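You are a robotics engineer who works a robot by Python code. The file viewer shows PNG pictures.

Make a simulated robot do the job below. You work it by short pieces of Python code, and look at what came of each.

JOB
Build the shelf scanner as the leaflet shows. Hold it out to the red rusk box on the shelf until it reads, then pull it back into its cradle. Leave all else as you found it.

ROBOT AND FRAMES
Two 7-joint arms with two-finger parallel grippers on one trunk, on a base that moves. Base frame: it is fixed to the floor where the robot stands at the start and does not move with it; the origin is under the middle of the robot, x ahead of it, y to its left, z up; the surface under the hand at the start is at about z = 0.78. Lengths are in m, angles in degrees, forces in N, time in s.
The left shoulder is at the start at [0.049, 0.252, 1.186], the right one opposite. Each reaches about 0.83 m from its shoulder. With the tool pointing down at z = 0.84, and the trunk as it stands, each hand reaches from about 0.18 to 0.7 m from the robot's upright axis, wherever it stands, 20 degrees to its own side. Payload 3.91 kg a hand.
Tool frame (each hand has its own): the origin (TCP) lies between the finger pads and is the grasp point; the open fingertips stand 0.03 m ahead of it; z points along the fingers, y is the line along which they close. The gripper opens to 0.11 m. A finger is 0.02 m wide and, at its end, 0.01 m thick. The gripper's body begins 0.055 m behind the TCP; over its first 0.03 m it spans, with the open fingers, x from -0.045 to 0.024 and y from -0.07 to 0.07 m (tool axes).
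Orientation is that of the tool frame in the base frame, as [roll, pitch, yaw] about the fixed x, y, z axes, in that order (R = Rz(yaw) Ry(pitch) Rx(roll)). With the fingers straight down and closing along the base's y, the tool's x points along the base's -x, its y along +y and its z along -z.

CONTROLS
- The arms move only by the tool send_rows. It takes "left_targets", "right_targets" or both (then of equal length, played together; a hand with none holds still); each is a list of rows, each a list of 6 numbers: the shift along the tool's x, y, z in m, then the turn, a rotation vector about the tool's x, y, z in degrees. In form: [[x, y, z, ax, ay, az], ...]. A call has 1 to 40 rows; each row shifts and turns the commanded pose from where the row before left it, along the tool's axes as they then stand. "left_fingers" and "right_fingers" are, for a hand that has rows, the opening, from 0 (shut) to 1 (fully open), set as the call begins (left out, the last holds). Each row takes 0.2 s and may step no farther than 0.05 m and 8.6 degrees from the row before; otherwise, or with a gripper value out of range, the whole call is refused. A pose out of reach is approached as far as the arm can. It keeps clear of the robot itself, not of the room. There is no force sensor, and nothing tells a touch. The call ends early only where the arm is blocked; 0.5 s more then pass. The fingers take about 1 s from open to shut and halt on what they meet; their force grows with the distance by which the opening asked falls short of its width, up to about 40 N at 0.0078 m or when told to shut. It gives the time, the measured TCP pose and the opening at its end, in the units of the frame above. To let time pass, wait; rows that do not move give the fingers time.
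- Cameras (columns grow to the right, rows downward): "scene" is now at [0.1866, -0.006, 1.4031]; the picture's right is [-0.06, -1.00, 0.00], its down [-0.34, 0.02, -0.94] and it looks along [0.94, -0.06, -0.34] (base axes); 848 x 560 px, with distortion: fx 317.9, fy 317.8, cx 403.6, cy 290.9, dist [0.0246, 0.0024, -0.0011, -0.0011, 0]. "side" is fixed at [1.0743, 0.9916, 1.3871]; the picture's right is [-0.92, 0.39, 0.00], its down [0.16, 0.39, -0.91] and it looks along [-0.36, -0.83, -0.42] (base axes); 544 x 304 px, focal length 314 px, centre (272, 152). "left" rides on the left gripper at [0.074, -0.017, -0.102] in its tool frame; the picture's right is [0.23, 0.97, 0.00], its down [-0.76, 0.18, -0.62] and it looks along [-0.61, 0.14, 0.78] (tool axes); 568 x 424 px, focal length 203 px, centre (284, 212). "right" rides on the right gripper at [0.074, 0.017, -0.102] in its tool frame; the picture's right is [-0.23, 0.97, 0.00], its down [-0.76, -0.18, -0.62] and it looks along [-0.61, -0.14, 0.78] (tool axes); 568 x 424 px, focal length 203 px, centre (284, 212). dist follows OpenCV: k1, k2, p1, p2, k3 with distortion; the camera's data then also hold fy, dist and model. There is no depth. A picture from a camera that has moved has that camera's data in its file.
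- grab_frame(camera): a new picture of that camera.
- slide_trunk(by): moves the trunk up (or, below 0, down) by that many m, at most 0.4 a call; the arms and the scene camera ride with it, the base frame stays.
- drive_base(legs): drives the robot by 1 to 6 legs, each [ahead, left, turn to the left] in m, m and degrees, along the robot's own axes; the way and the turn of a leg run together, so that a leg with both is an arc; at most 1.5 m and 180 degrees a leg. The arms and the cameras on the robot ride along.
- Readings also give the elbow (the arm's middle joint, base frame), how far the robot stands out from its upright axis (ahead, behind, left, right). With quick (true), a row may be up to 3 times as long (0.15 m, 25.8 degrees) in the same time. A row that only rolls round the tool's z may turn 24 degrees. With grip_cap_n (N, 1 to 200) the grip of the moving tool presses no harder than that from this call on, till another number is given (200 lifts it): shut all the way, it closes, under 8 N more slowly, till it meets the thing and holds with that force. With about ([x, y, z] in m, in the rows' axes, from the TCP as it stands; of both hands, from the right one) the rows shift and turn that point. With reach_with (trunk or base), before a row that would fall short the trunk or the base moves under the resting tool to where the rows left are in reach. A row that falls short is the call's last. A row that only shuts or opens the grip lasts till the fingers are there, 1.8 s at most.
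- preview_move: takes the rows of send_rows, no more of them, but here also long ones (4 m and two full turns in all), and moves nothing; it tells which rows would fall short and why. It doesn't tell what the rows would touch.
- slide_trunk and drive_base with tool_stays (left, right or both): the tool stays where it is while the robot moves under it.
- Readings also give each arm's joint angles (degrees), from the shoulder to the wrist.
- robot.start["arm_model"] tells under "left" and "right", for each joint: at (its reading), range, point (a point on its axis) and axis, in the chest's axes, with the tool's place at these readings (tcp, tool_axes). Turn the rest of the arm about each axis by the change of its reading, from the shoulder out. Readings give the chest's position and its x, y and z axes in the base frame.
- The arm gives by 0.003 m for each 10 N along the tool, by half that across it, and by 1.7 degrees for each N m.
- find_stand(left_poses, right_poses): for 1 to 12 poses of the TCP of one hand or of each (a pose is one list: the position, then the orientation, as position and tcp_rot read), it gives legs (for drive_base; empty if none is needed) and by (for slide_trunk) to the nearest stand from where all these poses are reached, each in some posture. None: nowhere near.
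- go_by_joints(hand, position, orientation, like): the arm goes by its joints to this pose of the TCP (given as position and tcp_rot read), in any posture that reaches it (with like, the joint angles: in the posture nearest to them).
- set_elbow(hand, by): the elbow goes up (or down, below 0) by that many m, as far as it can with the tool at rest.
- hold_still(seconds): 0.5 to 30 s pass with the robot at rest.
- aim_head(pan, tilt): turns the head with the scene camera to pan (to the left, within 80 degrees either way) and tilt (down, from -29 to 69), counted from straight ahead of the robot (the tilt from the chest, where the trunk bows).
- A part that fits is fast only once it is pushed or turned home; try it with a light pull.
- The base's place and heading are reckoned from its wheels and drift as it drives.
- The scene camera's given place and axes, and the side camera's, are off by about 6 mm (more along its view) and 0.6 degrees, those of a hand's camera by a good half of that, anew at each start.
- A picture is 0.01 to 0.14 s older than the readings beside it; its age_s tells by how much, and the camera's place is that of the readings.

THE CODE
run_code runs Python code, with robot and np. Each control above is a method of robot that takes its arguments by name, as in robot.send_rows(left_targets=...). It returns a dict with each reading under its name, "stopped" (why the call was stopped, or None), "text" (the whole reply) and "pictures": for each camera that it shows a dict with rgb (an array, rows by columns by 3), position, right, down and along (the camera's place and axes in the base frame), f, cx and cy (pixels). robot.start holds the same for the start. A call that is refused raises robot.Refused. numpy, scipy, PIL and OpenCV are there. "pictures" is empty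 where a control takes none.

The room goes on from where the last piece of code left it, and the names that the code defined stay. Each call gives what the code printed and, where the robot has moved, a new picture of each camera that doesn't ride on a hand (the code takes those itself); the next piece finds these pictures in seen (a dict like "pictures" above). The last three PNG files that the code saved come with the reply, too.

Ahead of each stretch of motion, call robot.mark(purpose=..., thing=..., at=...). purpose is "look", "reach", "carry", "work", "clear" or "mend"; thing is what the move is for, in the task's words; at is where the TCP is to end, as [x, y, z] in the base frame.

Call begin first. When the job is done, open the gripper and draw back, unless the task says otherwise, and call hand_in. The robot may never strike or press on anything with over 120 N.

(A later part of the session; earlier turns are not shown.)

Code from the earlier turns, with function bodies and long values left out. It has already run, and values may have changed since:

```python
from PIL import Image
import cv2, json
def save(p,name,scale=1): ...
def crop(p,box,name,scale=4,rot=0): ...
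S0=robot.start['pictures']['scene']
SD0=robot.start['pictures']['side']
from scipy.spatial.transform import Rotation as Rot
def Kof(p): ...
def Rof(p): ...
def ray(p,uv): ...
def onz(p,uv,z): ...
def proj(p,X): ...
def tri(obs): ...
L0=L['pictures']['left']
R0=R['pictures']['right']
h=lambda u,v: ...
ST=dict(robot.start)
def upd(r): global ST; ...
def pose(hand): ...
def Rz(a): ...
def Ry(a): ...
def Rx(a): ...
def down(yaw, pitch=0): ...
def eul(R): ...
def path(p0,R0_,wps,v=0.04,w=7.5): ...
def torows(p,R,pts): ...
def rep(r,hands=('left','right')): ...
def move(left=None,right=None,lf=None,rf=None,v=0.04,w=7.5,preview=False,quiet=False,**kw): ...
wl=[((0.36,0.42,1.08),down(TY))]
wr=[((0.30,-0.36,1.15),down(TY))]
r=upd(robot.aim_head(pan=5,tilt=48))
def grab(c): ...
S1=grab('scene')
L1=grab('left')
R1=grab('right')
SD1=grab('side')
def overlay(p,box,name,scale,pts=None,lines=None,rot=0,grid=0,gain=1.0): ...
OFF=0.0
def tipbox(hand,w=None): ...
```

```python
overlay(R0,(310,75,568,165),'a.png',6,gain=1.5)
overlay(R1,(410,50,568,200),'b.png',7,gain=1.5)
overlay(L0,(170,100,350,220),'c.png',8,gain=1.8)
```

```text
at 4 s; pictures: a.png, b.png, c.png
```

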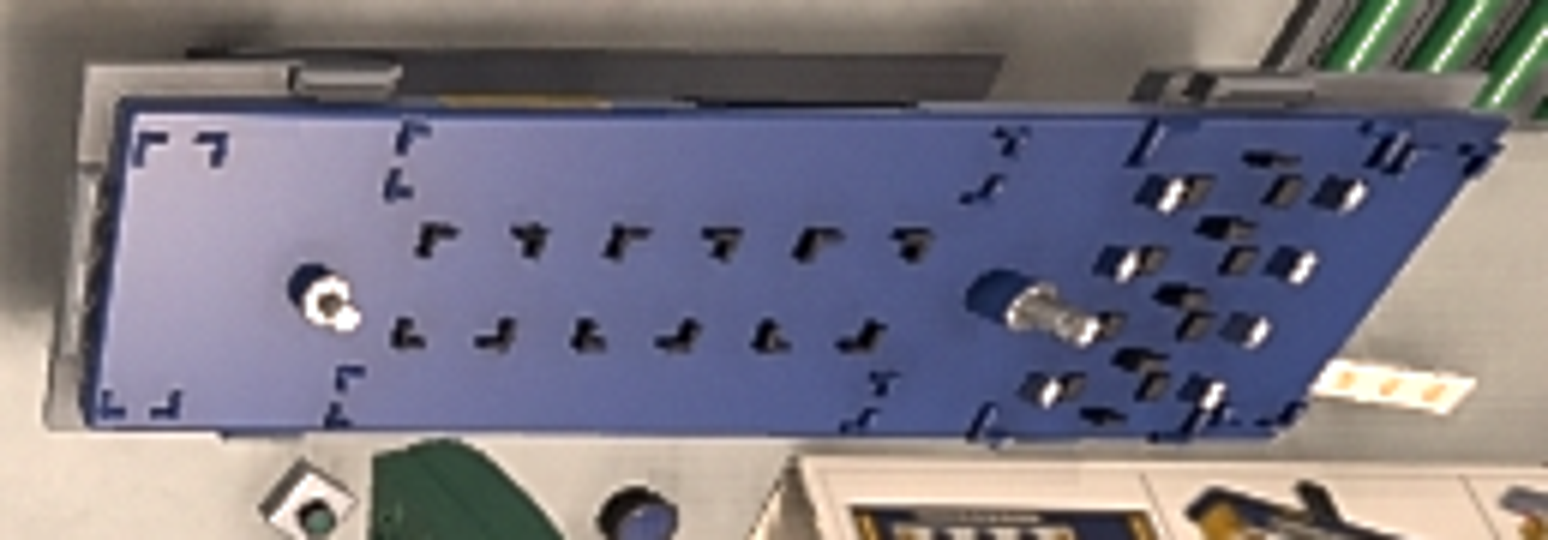

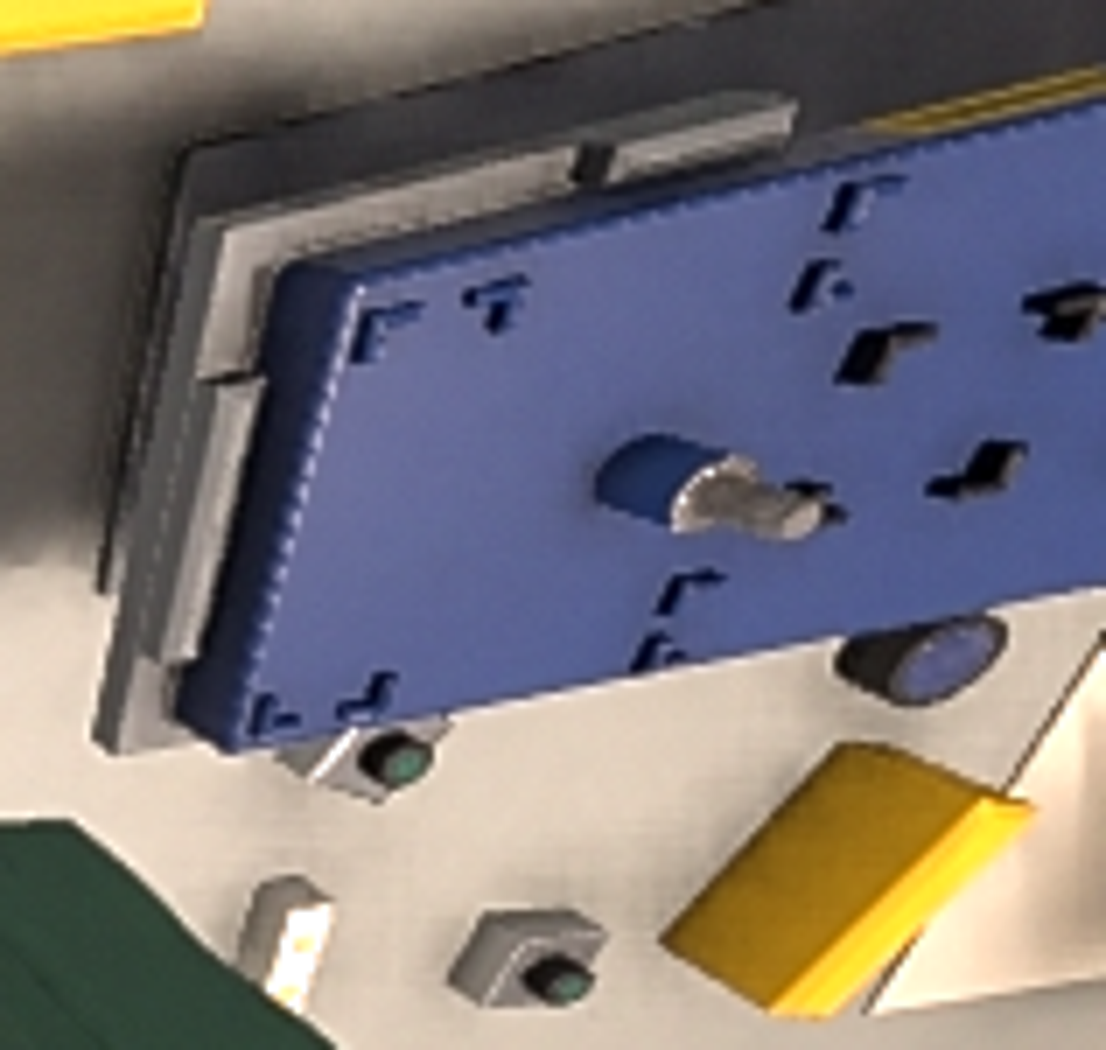

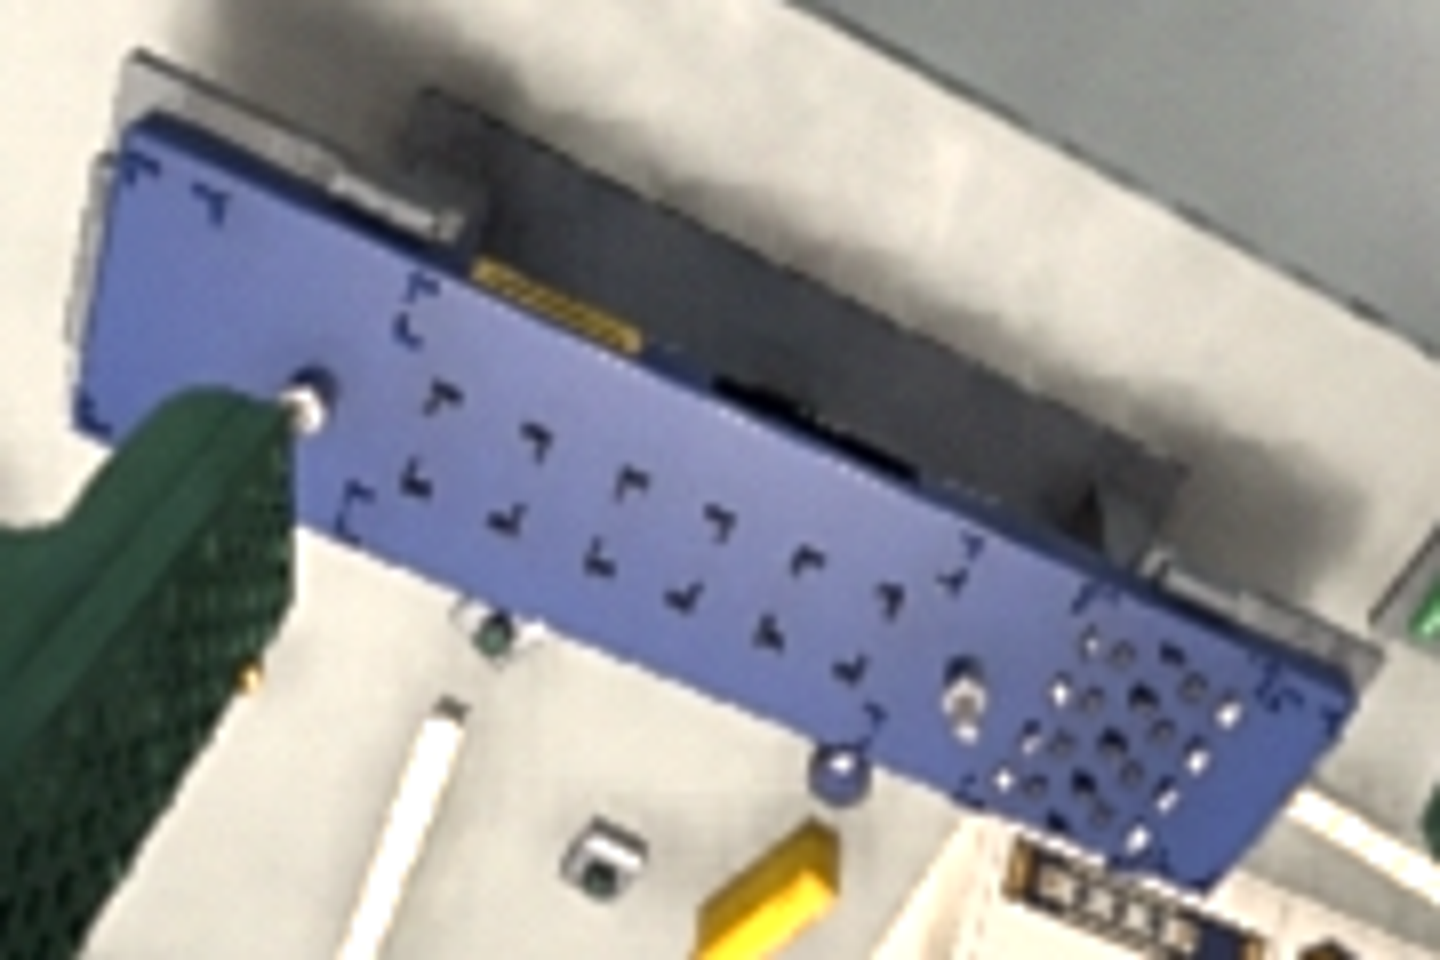

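```python
def sheet(items,name,W=1500):
    # items: (pic,box,scale,gain) ; prints offsets
    from PIL import ImageDraw
    ims=[];x=y=0;rowh=0;pos=[]
    for it in items:
        p,box,s=it[:3];g=it[3] if len(it)>3 else 1
        rgb=np.clip(p['rgb'].astype(float)*g,0,255).astype(np.uint8)
        im=Image.fromarray(rgb).crop(box);im=im.resize((int(im.width*s),int(im.height*s)),Image.BICUBIC)
        if x+im.width>W: x=0;y+=rowh;rowh=0
        pos.append((x,y));ims.append(im);x+=im.width;rowh=max(rowh,im.height)
    out=Image.new('RGB',(W,y+rowh))
    for im,q in zip(ims,pos): out.paste(im,q)
    out.save(name)
    fs=[(lambda X,Y,it=it,q=q:(it[1][0]+(X-q[0])/it[2],it[1][1]+(Y-q[1])/it[2])) for it,q in zip(items,pos)]
    return fs
fa=sheet([(R0,(200,155,340,225),5,1.2),(R1,(255,175,395,260),5,1.2),(S1,(535,295,715,385),4),(S0,(510,455,690,560),4),(L0,(45,115,185,185),5,1.3)],'a.png')
fb=sheet([(R0,(230,65,260,95),8,1.3),(R1,(302,85,332,115),8,1.3),(L0,(118,50,148,80),8,1.3),(S1,(594,456,624,486),8),(L1,(225,140,365,240),6,1.5),(L0,(335,150,420,220),7,1.5),(SD0,(340,195,420,275),7)],'b.png')
```

```text
at 4 s; pictures: a.png, b.png
```

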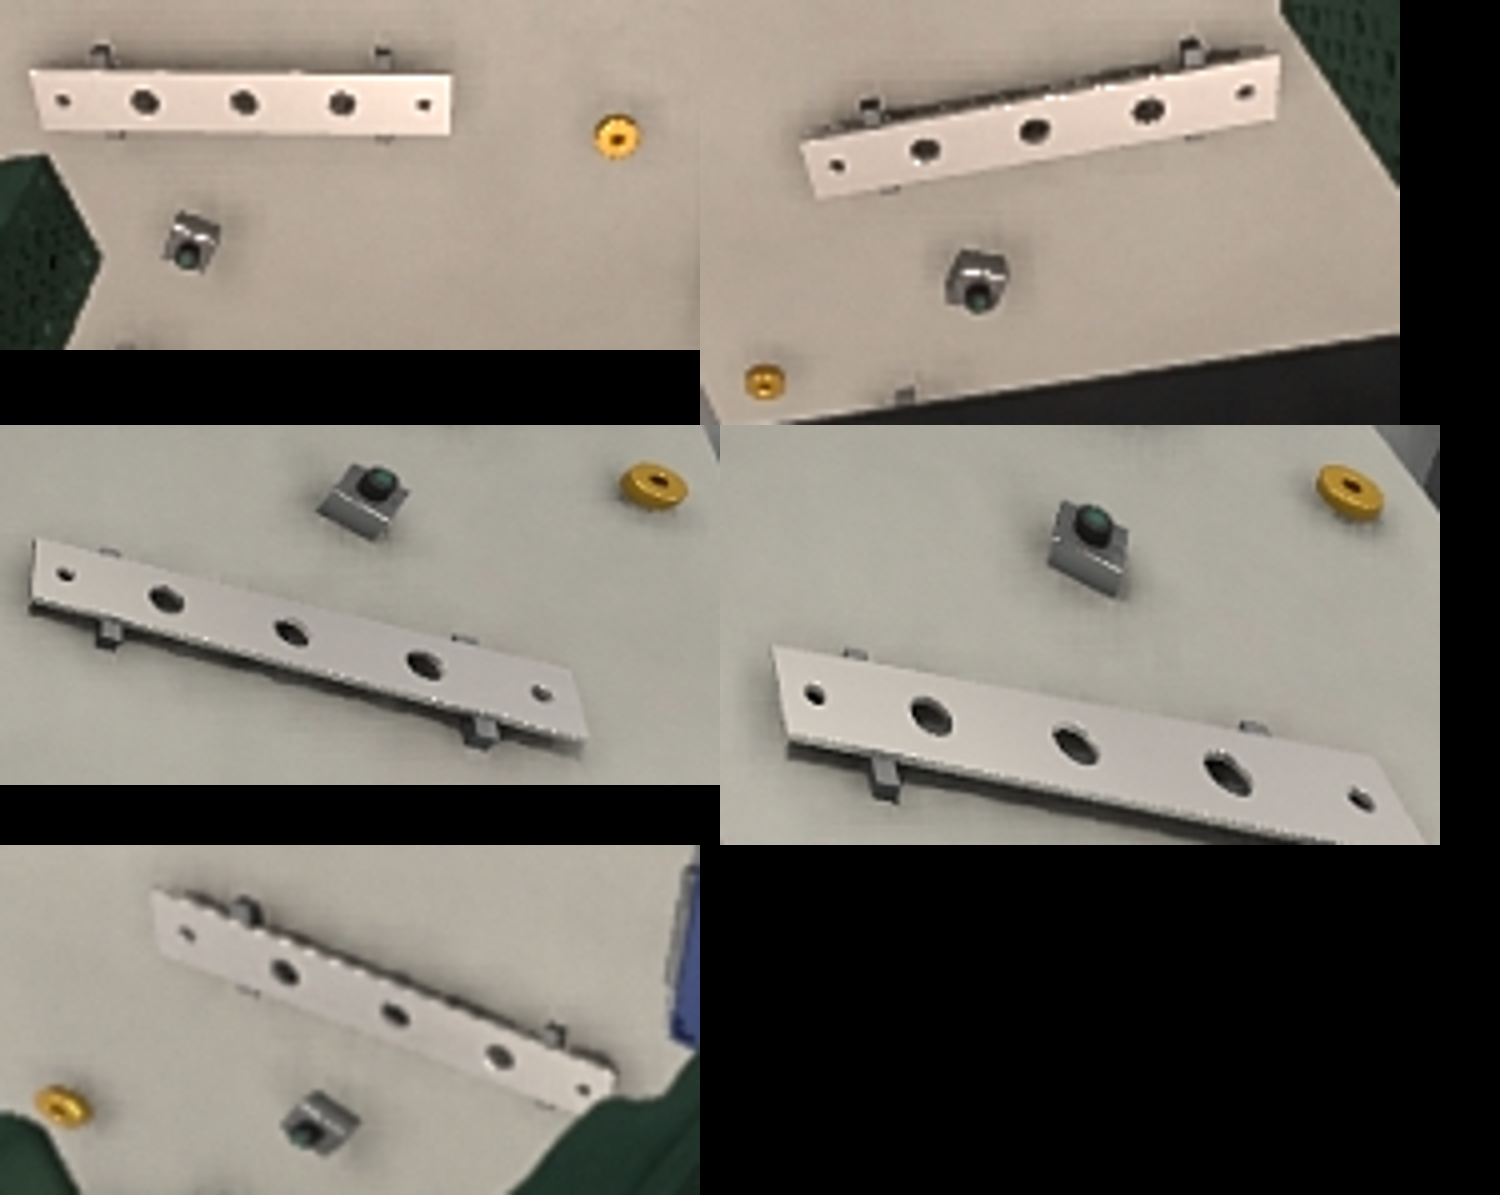

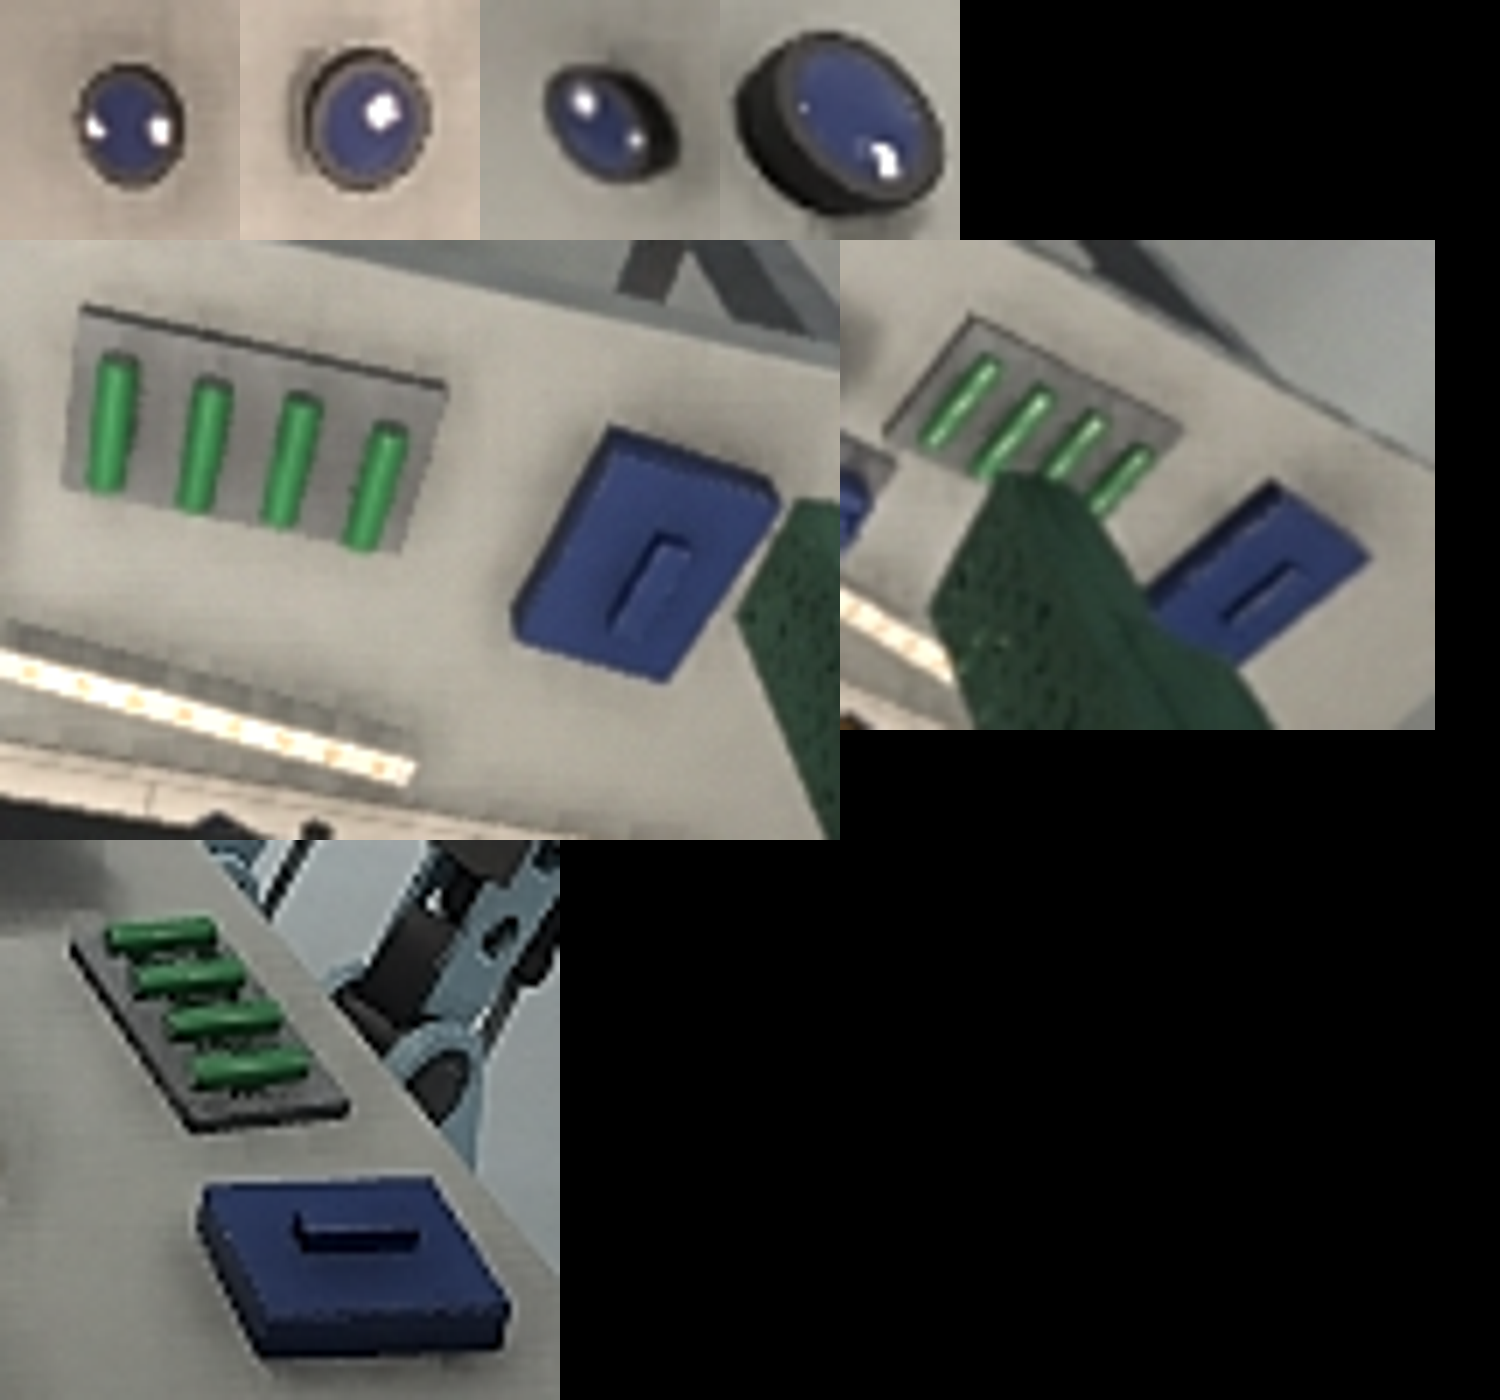

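```python
from scipy.optimize import least_squares
PICS={};OBS=[];FOBS=[]
def addpic(name,p,cam,st=None):
    q=dict(p);q['cam']=cam;q['name']=name
    if cam in('left','right'):
        st=ST if st is None else st
        q['tcp']=(np.array(st[cam+'_position'],float),Rot.from_euler('xyz',st[cam+'_tcp_rot'],degrees=True).as_matrix());q['w']=st[cam+'_grip_width']
    PICS[name]=q
addpic('S0',S0,'scene');addpic('S1',S1,'scene');addpic('SD',SD0,'side')
addpic('L0',L0,'left',robot.start);addpic('R0',R0,'right',robot.start);addpic('L1',L1,'left');addpic('R1',R1,'right')
def cf(x0,y0,s): return lambda X,Y:(x0+X/s,y0+Y/s)
def ob(pic,f,sig=0.5,**pts):
    for k,v in pts.items(): OBS.append((pic,k,np.array(f(*v)),sig))
ob('R0',cf(310,75,6),postR=(345,317),postL=(1081,331),mod2=(318,519),lens2=(642,520))
ob('R0',cf(310,75,6),1.0,NR=(133,113),FR=(92,428),NL=(1508,118),FL=(1277,438))
ob('R1',cf(410,50,7),postR=(797,518),mod2=(402,765),mod3=(569,985),lens2=(946,660))
ob('R1',cf(410,50,7),1.0,NR=(358,282),FR=(232,752))
ob('L0',cf(170,100,8),postL=(966,730),mod2=(492,636),mod3=(598,878),lens2=(839,777))
ob('L0',cf(170,100,8),1.0,NR=(125,130),FR=(74,424),NL=(1355,700),FL=(1205,892))
ob('S1',cf(255,270,9),postL=(806,308));ob('S1',cf(255,270,9),1.0,NL=(85,460))
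ob('S1',cf(390,290,8),postR=(740,412),nut1=(838,160));ob('S1',cf(390,290,8),1.0,NR=(1028,858),FR=(1070,410))
ob('R0',fa[0],0.3,h1=(63,100),h2=(145,101),h3=(244,102),h4=(342,103),h5=(423,104),nut1=(618,139),mod1=(187,259))
ob('R1',fa[1],0.3,h1=(837,165),h2=(925,149),h3=(1035,130),h4=(1149,110),h5=(1245,92),nut2=(765,385),mod1=(979,303))
ob('S1',fa[2],0.4,h5=(66,574),h4=(167,599),h3=(292,632),h2=(425,665),h1=(542,693),nut2=(658,481),mod1=(381,479))
ob('S0',fa[3],0.4,h5=(815,694),h4=(931,717),h3=(1076,745),h2=(1228,774),h1=(1362,800),nut2=(1352,485),mod1=(1095,519))
ob('L0',fa[4],0.4,h1=(187,934),h2=(285,971),h3=(395,1014),h4=(499,1057),h5=(583,1089),nut2=(61,1108),mod1=(302,1137))
ob('R0',fb[0],lens1=(129,128));ob('R1',fb[1],lens1=(372,124));ob('L0',fb[2],lens1=(598,127));ob('S1',fb[3],lens1=(858,116))
ob('L1',fb[4],trNR=(81,316),trNL=(449,393),trFR=(61,487),trFL=(401,553),lidNL=(779,503),lidFL=(666,684),lidNR=(617,452),lidFR=(513,636))
ob('L0',fb[5],trNR=(974,319),trNL=(1184,430),trFR=(887,441),lidNL=(1371,558))
ob('SD',fb[6],trFR=(71,936),trFL=(191,1120),trNL=(349,1100),lidNL=(511,1308),lidFL=(254,1316),lidFR=(205,1184),lidNR=(434,1178))
ob('S1',cf(130,275,8),trNL=(492,650),trNR=(938,793),trFR=(1103,560),lidNL=(73,455),lidFL=(374,214),lidFR=(549,289),lidNR=(263,548))
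ob('SD',cf(150,40,4),postR=(644,310),postL=(712,394),nut2=(293,340),nut1=(439,463),mod1=(345,364))
def fob(pic,f,pts,sig=0.7):
    for (sx,sy),v in pts.items(): FOBS.append((pic,sx,sy,np.array(f(*v)),sig))
fob('L1',cf(120,120,4.5),{(1,-1):(390,137),(-1,-1):(388,255),(1,1):(1071,283),(-1,1):(1023,375)})
fob('R1',cf(120,120,4),{(1,-1):(355,263),(-1,-1):(400,346),(1,1):(1009,123),(-1,1):(1004,230)})
CAMS=['scene','side','left','right']
CAL={c:np.zeros(6) for c in CAMS};PT={};FG=np.array([0.01,0.03,0.0])
def corr(p,c=None,e=None):
    c=CAL[p['cam']] if c is None else c
    q=dict(p);R=Rof(p)
    q['position']=np.array(p['position'])+R@c[:3];R2=R@Rot.from_rotvec(c[3:]).as_matrix()
    q['right'],q['down'],q['along']=R2.T
    return q
def C(name): return corr(PICS[name])
def fproj(p,X):
    c=(np.array(X,float).reshape(-1,3)-p['position'])@np.array([p['right'],p['down'],p['along']]).T
    x=c[:,0]/c[:,2];y=c[:,1]/c[:,2]
    d=p.get('dist',None)
    if d is not None:
        r2=x*x+y*y;k=1+d[0]*r2+d[1]*r2*r2
        x,y=x*k+2*d[2]*x*y+d[3]*(r2+2*x*x),y*k+d[2]*(r2+2*y*y)+2*d[3]*x*y
    return np.c_[p['f']*x+p['cx'],p.get('fy',p['f'])*y+p['cy']]
def BA(verbose=True):
    global FG
    names=[k for k in dict.fromkeys(o[1] for o in OBS) if sum(o[1]==k for o in OBS)>1]
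    for k in names:
        if k not in PT: PT[k]=tri([(C(o[0]),o[2]) for o in OBS if o[1]==k])[0]
    obs=[o for o in OBS if o[1] in names];idx={k:i for i,k in enumerate(names)}
    x0=np.r_[np.concatenate([CAL[c] for c in CAMS]),FG,np.concatenate([PT[k] for k in names])]
    by={}
    for o in obs: by.setdefault(o[0],[]).append(o)
    def res(x):
        cal={c:x[6*i:6*i+6] for i,c in enumerate(CAMS)};fg=x[24:27];P=x[27:].reshape(-1,3)
        cp={n:corr(PICS[n],cal[PICS[n]['cam']]) for n in set(by)|set(o[0] for o in FOBS)}
        r=[]
        for n,os in by.items():
            r.append(((fproj(cp[n],P[[idx[o[1]] for o in os]])-np.array([o[2] for o in os]))/np.array([o[3] for o in os])[:,None]).ravel())
        for n,sx,sy,uv,sig in FOBS:
            p,R=PICS[n]['tcp'];X=p+R@np.array([sx*fg[0],sy*(PICS[n]['w']/2+fg[2]),fg[1]])
            r.append((fproj(cp[n],X)[0]-uv)/sig)
        for c in CAMS:
            k=1 if c in('scene','side') else 0.6
            r.append(cal[c]/(k*np.array([.005,.005,.01,.01,.01,.01])))
        r.append((fg-[0.01,0.03,0])/[0.001,0.001,0.0005])
        return np.concatenate(r)
    s=least_squares(res,x0,loss='soft_l1',f_scale=2,x_scale=0.001)
    x=s.x;cov=np.linalg.inv(s.jac.T@s.jac);sd=np.sqrt(np.diag(cov))
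    for i,c in enumerate(CAMS):
        CAL[c]=x[6*i:6*i+6];print(c,np.round(CAL[c][:3]*1000,1),np.round(np.degrees(CAL[c][3:]),2),'+-',np.round(sd[6*i:6*i+3]*1000,1),np.round(np.degrees(sd[6*i+3:6*i+6]),2))
    FG=x[24:27];print('finger',FG,'rms',np.sqrt(np.mean(s.fun**2)))
    for k in names:
        PT[k]=x[27+3*idx[k]:30+3*idx[k]]
        if verbose: print(k,PT[k],np.round(sd[27+3*idx[k]:30+3*idx[k]]*1000,1),[(o[0],)+tuple(np.round(fproj(C(o[0]),PT[k])[0]-o[2],1).tolist()) for o in obs if o[1]==k and np.abs(fproj(C(o[0]),PT[k])[0]-o[2]).max()>0.7])
BA()
```

```text
scene [ 1.4 -9.4  7.1] [-0.35  0.42  0.05] +- [1.4 1.5 1.4] [0.19 0.12 0.06]
side [-0.1  2.   0.1] [-0.03 -0.22  0.06] +- [4.1 4.4 3.6] [0.19 0.19 0.28]
left [-0.3 -1.  -4. ] [-0.73 -0.2   0.25] +- [0.4 0.8 1.4] [0.13 0.11 0.08]
right [-3.1  0.4  8.1] [ 0.14 -0.31  0.06] +- [0.5 0.9 1.3] [0.16 0.15 0.08]
finger [0.0098 0.0283 0.0009] rms 0.6308570768903092
postR [ 0.4416 -0.0896  0.9674] [1.4 1.1 1.9] [('R0', 0.9, -0.3)]
postL [0.4963 0.1251 0.9647] [1.8 1.1 2.3] [('R0', -0.5, -0.8), ('L0', 0.3, 0.8)]
mod2 [ 0.5893 -0.0529  0.8137] [2.6 1.5 3.3] []
lens2 [0.6319 0.101  0.8051] [3.2 2.4 3.8] [('R0', 0.9, 0.7)]
NR [ 0.3789 -0.1408  0.9304] [1.4 1.1 2.4] [('R0', 0.8, -1.1)]
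FR [ 0.4724 -0.1637  0.9301] [1.9 1.3 2.7] [('L0', -0.5, 1.2)]
NL [0.4771 0.2595 0.9283] [2.9 3.  4.4] []
FL [0.5703 0.2365 0.9295] [4.5 5.1 6.1] [('L0', -0.0, 1.0)]
mod3 [0.7096 0.0036 0.8144] [3.7 2.  3.7] []
nut1 [ 0.644  -0.167   0.7941] [2.3 1.5 2.8] []
h1 [ 0.5378 -0.4916  0.798 ] [2.  2.1 2.5] []
h2 [ 0.5506 -0.444   0.7961] [2.  1.9 2.4] []
h3 [ 0.5646 -0.3854  0.7965] [2.  1.7 2.4] []
h4 [ 0.5784 -0.3268  0.798 ] [2.  1.5 2.4] []
h5 [ 0.5909 -0.2789  0.7971] [2.  1.4 2.4] []
mod1 [ 0.6606 -0.458   0.8095] [2.3 2.1 2.5] []
nut2 [ 0.6861 -0.6227  0.7926] [2.8 3.1 2.9] []
lens1 [ 0.3325 -0.3085  0.8003] [1.3 1.3 2.6] [('R0', 0.3, -0.8)]
trNR [0.4483 0.3286 0.7883] [1.4 1.  2.5] []
trNL [0.4775 0.4536 0.7898] [1.6 1.  2.7] []
trFR [0.5139 0.312  0.7911] [1.6 1.  2.4] []
trFL [0.5451 0.4382 0.7903] [1.9 1.2 2.8] []
lidNL [0.5169 0.5765 0.8025] [1.8 1.2 2.7] []
lidFL [0.6018 0.5463 0.8029] [2.  1.2 2.7] [('SD', 1.1, 0.2)]
lidNR [0.4938 0.5136 0.8034] [1.7 1.1 2.7] []
lidFR [0.5766 0.4832 0.8045] [1.9 1.1 2.6] []
at 4 s; pictures: none, as the robot has not moved
```

```python
from PIL import ImageDraw
BY=-13.9;BO=np.array([0.469,0.0178,0.930])
def B(a,b,h=0): return BO+Rz(BY)@np.array([a,b,h])/1000
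def toB(X): return (np.array(X)-BO)@Rz(BY)*1000
def ortho_im(p,arng,brng,h,s=8,gain=1.,step=10,marks=None,lines=None):
    # board mm; up = ahead, left = left
    A=arng[1]-(np.arange(int((arng[1]-arng[0])*s))+.5)/s;Bv=brng[1]-(np.arange(int((brng[1]-brng[0])*s))+.5)/s
    aa,bb=np.meshgrid(A,Bv,indexing='ij')
    X=BO+np.c_[aa.ravel(),bb.ravel(),np.full(aa.size,h)]@Rz(BY).T/1000
    uv=fproj(p,X).reshape(aa.shape+(2,)).astype(np.float32)-0.5
    im=cv2.remap(np.clip(p['rgb']*float(gain),0,255).astype(np.uint8),uv[...,0],uv[...,1],cv2.INTER_CUBIC)
    im=Image.fromarray(im);d=ImageDraw.Draw(im,'RGBA')
    f=lambda a,b:((brng[1]-b)*s,(arng[1]-a)*s)
    if step:
        for a in range(int(np.ceil(arng[0]/step))*step,int(arng[1])+1,step):
            d.line([f(a,brng[0]),f(a,brng[1])],fill=(255,255,0,50));d.text((2,f(a,0)[1]),str(a),fill=(255,60,60))
        for b in range(int(np.ceil(brng[0]/step))*step,int(brng[1])+1,step):
            d.line([f(arng[0],b),f(arng[1],b)],fill=(255,255,0,50));d.text((f(0,b)[0]+2,2),str(b),fill=(255,60,60))
    for m in marks or []:
        x,y=f(*m[:2]);d.line([x-5,y,x+5,y],fill=(255,0,0));d.line([x,y-5,x,y+5],fill=(255,0,0))
    for ln in lines or []: d.line([f(*m[:2]) for m in ln],fill=(255,0,255))
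    return im
def stack(ims,name,W=1700):
    x=y=rowh=0;pos=[];mw=0
    for im in ims:
        if x+im.width>W and x>0: x=0;y+=rowh+4;rowh=0
        pos.append((x,y));x+=im.width+4;rowh=max(rowh,im.height);mw=max(mw,x)
    out=Image.new('RGB',(mw,y+rowh))
    for im,q in zip(ims,pos): out.paste(im,q)
    out.save(name)
stack([ortho_im(C(n),(-60,60),(-180,255),0,3.6,1.4,20) for n in('S1','R0','L0')],'a.png')
stack([ortho_im(C(n),(-55,55),(120,255),0,6,1.5) for n in('S1','R0','L0','S0')],'b.png')
for k,v in PT.items(): print(k,np.round(toB(v),1))
```

```text
postR [  -0.8 -110.8   37.4]
postL [  0.7 110.7  34.7]
mod2 [ 133.8  -39.7 -116.3]
lens2 [ 138.1  119.9 -124.9]
NR [ -49.4 -175.6    0.4]
FR [  46.9 -175.3    0.1]
NL [-50.2 236.5  -1.7]
FL [ 45.8 236.6  -0.5]
mod3 [ 237.    44.  -115.6]
nut1 [ 214.3 -137.4 -135.9]
h1 [ 189.1 -478.  -132. ]
h2 [ 190.1 -428.7 -133.9]
h3 [ 189.7 -368.4 -133.5]
h4 [ 189.  -308.3 -132. ]
h5 [ 189.6 -258.7 -132.9]
mod1 [ 300.3 -415.9 -120.5]
nut2 [ 364.6 -569.6 -137.4]
lens1 [ -54.1 -349.5 -129.7]
trNR [ -94.8  296.8 -141.7]
trNL [ -96.4  425.  -140.2]
trFR [ -27.1  296.3 -138.9]
trFL [ -27.1  426.4 -139.7]
lidNL [ -87.7  553.9 -127.5]
lidFL [   2.   544.9 -127.1]
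lidNR [ -95.1  487.3 -126.6]
lidFR [  -7.3  477.6 -125.5]
at 4 s; pictures: a.png, b.png
```

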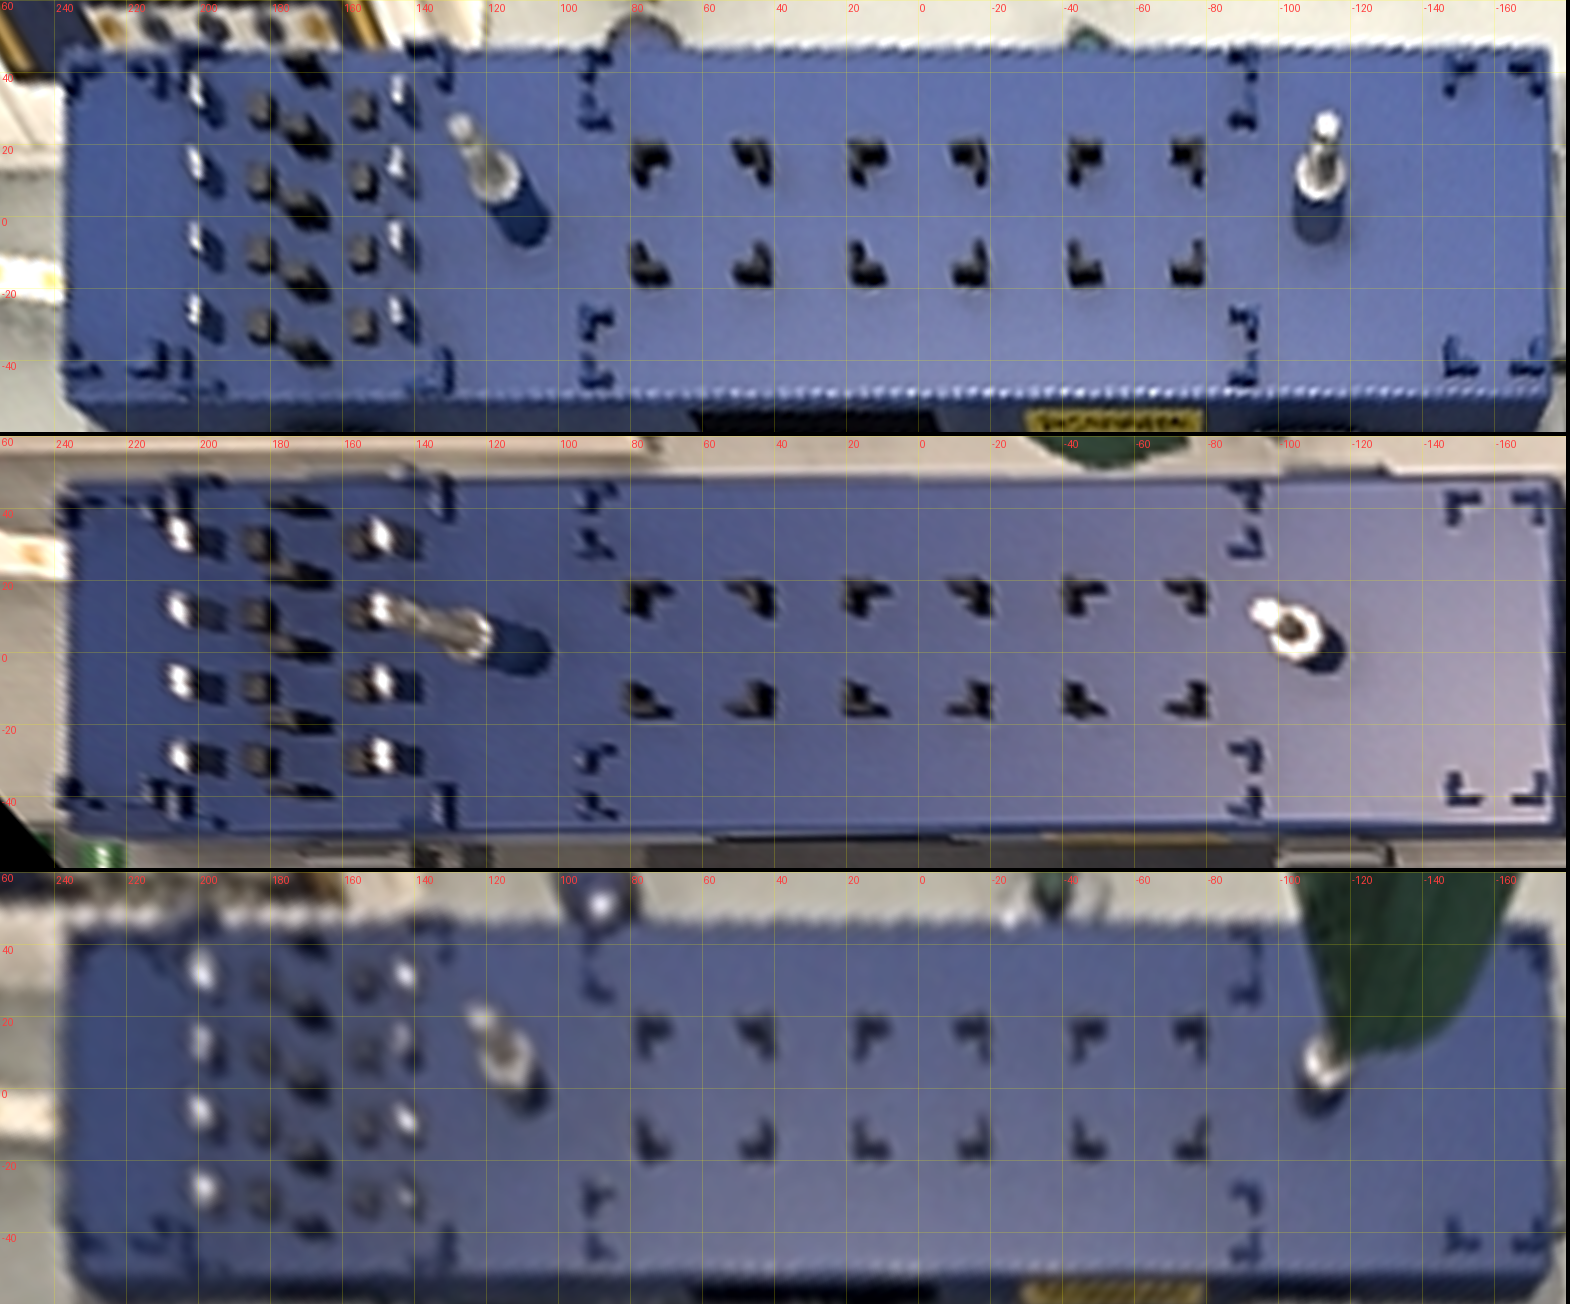

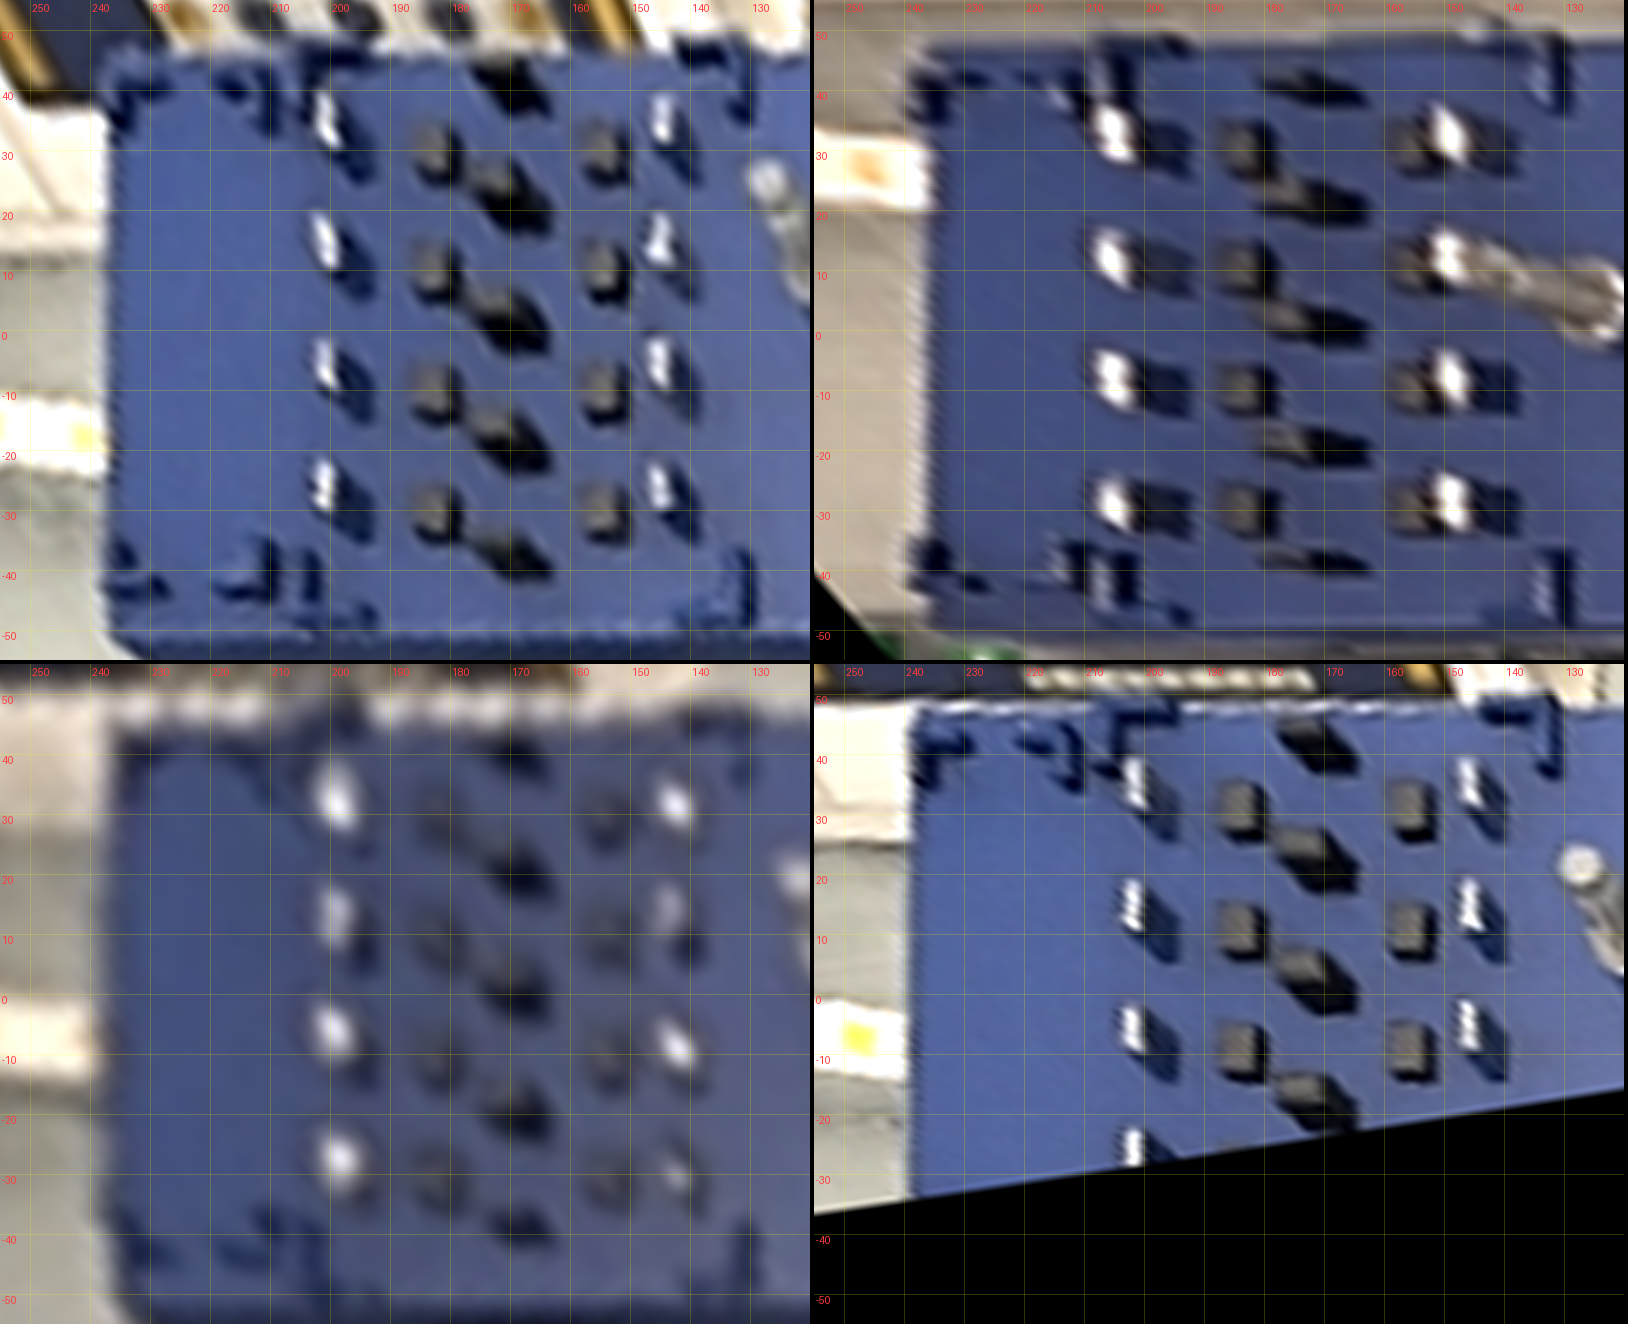

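```python
AM=robot.start['arm_model']
def fk(hand,q,chest=None):
    m=AM[hand];R=np.eye(3);t=np.zeros(3);el=None
    for i in range(7):
        ax=np.array(m['axis'][i]);ax=ax/np.linalg.norm(ax);pt=np.array(m['point'][i])
        if i==3: el=R@pt+t
        Ri=Rot.from_rotvec(ax*np.radians(q[i]-m['at'][i])).as_matrix()
        t=t+R@(pt-Ri@pt);R=R@Ri
    p=R@np.array(m['tcp'])+t;Rt=R@np.array(m['tool_axes']).T
    cp,cR=chest if chest else (np.array(ST['chest position']),np.array(ST['chest axes']).T)
    return cR@p+cp,cR@Rt,cR@el+cp
p,R,e=fk('left',ST['left_joint angles']);print(p,eul(R),e)
def ik(hand,p,R,q0=None,chest=None):
    q0=np.array(ST[hand+'_joint angles'] if q0 is None else q0,float);rg=np.array(AM[hand]['range'])
    def res(q):
        a,b,_=fk(hand,q,chest)
        return np.r_[(a-p)*1000,np.degrees(Rot.from_matrix(b.T@R).as_rotvec())*3,(q-rg.mean(1))/(rg[:,1]-rg[:,0])*0.5]
    s=least_squares(res,np.clip(q0,rg[:,0]+1,rg[:,1]-1),bounds=(rg[:,0],rg[:,1]))
    return s.x,np.linalg.norm(s.fun[:6])
def P6(p,R): return [float(x) for x in np.r_[p,eul(R)]]
for n,hd,p,yw in [('cell','left',(0.5,0.38,0.83),BY+90),('cell','left',(0.5,0.38,0.83),BY-90),('lid','left',(0.547,0.53,0.83),BY-6),('bay','left',(0.51,0.18,0.97),BY),('bar1','right',(0.75,-0.08,0.815),BY),('mod3','right',(0.71,0,0.815),BY),('bump2','left',(0.72,0.09,0.84),BY),('mod1','right',(0.66,-0.458,0.815),BY),('nut2','right',(0.686,-0.623,0.815),BY),('lens3','left',(0.95,0.39,0.815),BY)]:
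    r=robot.find_stand(**{hd+'_poses':[P6(p,down(yw))]})
    q,e=ik(hd,np.array(p),down(yw))
    print(n,r['text'].replace('\n',' '),np.round(q),round(e,1))
```

```text
[0.3592 0.4207 1.0803] [179.767   0.109 166.662] [0.105  0.5812 1.1998]
cell legs: [] by: 0.0 [  77.   56.  -70.   89. -108.   81.  -73.] 0.0
cell legs: [] by: 0.0 [ 122.   50. -147.  109. -146.   41. -172.] 107.4
lid legs: [[0.075, 0.075, 0.0]] by: 0.0 [ 114.   56. -128.   74.  -90.   53. -172.] 44.1
bay legs: [] by: 0.0 [ 104.   37.  -84.   98.  -96.   92. -134.] 0.0
bar1 legs: [[0.225, 0.15, 0.0]] by: 0.0 [ -66.  147.   60.   81.  -89.   31. -116.] 191.2
mod3 legs: [[0.225, 0.075, 0.0]] by: 0.0 [ -66.  147.   62.   89.  -94.   30. -107.] 211.9
bump2 legs: [[0.15, -0.075, 0.0]] by: -0.1 [  98.   -7.  -96.   13.  -90.   65. -172.] 45.1
mod1 legs: [[0.15, -0.075, 0.0]] by: 0.0 [  94.   27.  -89.   20.  -90.   68. -172.] 20.6
nut2 legs: [[0.225, -0.15, 0.0]] by: 0.0 [  94.   38.  -96.   22.  -90.   53. -172.] 87.8
lens3 legs: [[0.375, 0.15, 0.0], [0.0, 0.0, -15.0]] by: 0.0 [  98.   14. -112.   17.  -90.   32. -172.] 217.8
at 4 s; pictures: scene, side
```

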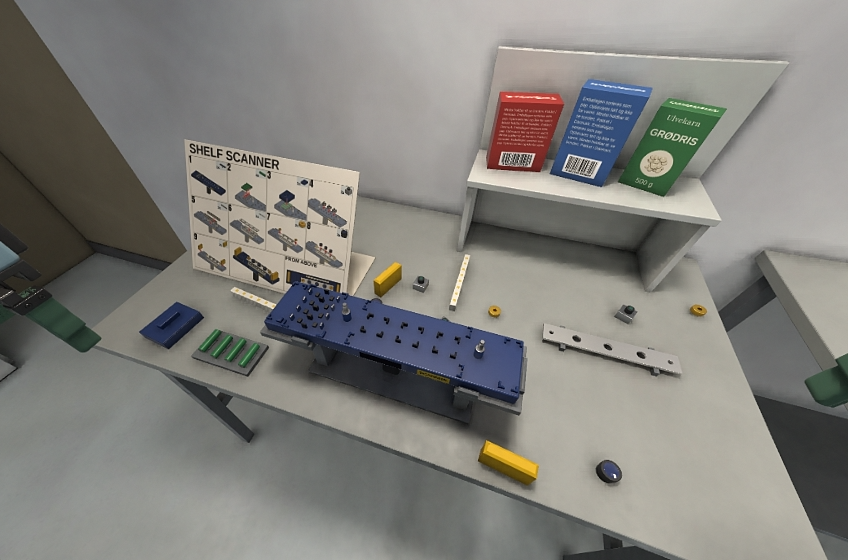

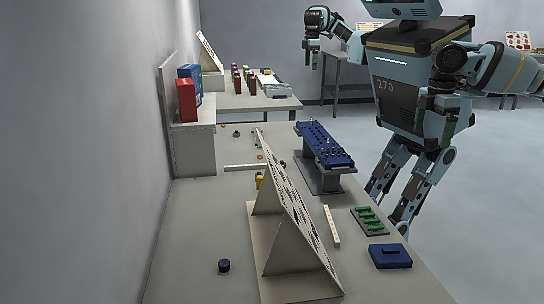

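```python
addpic('SD1',SD1,'side')
sd=C('SD1')
lines=[]
for y in(0.1,):
    for x in(-0.1,0,0.1,0.2,0.3): lines.append(np.array([[x,y,0.3],[x,y,1.3]]))
    for z in(0.4,0.6,0.8,1.0,1.2): lines.append(np.array([[-0.1,y,z],[0.3,y,z]]))
overlay(sd,(280,0,544,280),'a.png',4.5,lines=lines,gain=1.3)
s0,s1=C('S0'),C('S1')
for n,a,b in [('leafBL',(97,493),(194,268)),('leafTR',None,None),('shelfFL',(416,358),(467.5,180)),('shelfFR',(642,380),(720.5,219)),('redTL',(433,291),(500,98)),('redBR',(481,346),(540.5,171)),('redBL',(432,346),(487,168)),('backTL',(427,258),(499,47))]:
    if a: X,e=tri([(s0,a),(s1,b)]);print(n,X,np.round(toB(X)),e)
f=cf(150,40,4)
for n,a,b in [('leafBL',f(776,1018),(194,268)),('leafTL',f(535,668),(185,139.5)),('leafTR',f(428,352),(359,172)),('shelfFL',f(262,338),(467.5,180)),('redTL',f(176,180),(500,98)),('redBL',f(190,325),(487,168)),('backTL',f(38,110),(499,47))]:
    X,e=tri([(sd,a),(s1,b)]);print(n,X,np.round(toB(X)),e)
print('table',[np.round(toB(onz(C(n),uv,0.785))) for n,uv in[('R0',(120,37.5)),('R1',(179,91.5)),('L0',(440,194)),('L1',(412,173))]])
print('wall',np.round(toB(onz(sd,[f(92,560),f(0,915)],0.785))))
print('lens3',np.round(toB(onz(sd,f(296,888),0.803))),onz(sd,f(296,888),0.803))
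print('leaf base',np.round(toB(onz(sd,[f(386,646),f(444,1050),f(776,1020)],0.787))))
print('robot',toB([0,0,0]))
```

```text
leafBL [0.7197 0.5775 0.7901] [ 109.  604. -140.] [array([ 0.6, -0.1]), array([-0.4, -0. ])]
shelfFL [ 0.8451 -0.0832  0.9963] [389.  -8.  66.] [array([0.5, 0.2]), array([-0.5, -0.2])]
shelfFR [ 0.7379 -0.5533  0.993 ] [ 398. -490.   63.] [array([-0.5, -0.2]), array([0.6, 0.2])]
redTL [ 0.9554 -0.1369  1.1238] [509. -33. 194.] [array([0.6, 0.2]), array([-0.7, -0.3])]
redBR [ 0.8634 -0.2418  1.013 ] [ 445. -157.   83.] [array([-0.5, -0.1]), array([0.5, 0.2])]
redBL [ 0.8675 -0.1244  1.0141] [421. -42.  84.] [array([0.5, 0.2]), array([-0.5, -0.2])]
backTL [ 1.0084 -0.1249  1.198 ] [558.  -9. 268.] [array([-0.1, -0. ]), array([0.1, 0. ])]
leafBL [0.7234 0.5807 0.786 ] [ 112.  608. -144.] [array([-0.1, -0. ]), array([-0.1,  0. ])]
leafTL [0.865  0.5454 1.0441] [258. 607. 114.] [array([-1.1, -0.7]), array([-0.8,  0.7])]
leafTR [0.7648 0.1394 1.0466] [258. 189. 117.] [array([0.1, 0.1]), array([ 0.1, -0.2])]
shelfFL [ 0.8444 -0.0843  0.9958] [389.  -9.  66.] [array([-0. , -0.1]), array([-0.1,  0.1])]
redTL [ 0.8999 -0.1276  1.1381] [453. -38. 208.] [array([-0.2, -0.6]), array([-0.5,  1.3])]
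redBL [ 0.8994 -0.1321  0.999 ] [454. -42.  69.] [array([0.2, 0.3]), array([ 0.3, -0.6])]
backTL [ 1.0049 -0.1245  1.2014] [554.  -9. 271.] [array([0.3, 0.8]), array([ 0.5, -1.6])]
table [array([-126., -611., -145.]), array([-128., -613., -145.]), array([-134.,  661., -145.]), array([-134.,  673., -145.])]
wall [[ 565.    1. -145.]
 [ 566.  454. -145.]]
lens3 [ 380.  480. -127.] [0.9535 0.3921 0.803 ]
leaf base [[ 300.  195. -143.]
 [ 302.  600. -143.]
 [ 112.  610. -143.]]
robot [-450.99   -129.9457 -930.    ]
at 4 s; pictures: a.png
```

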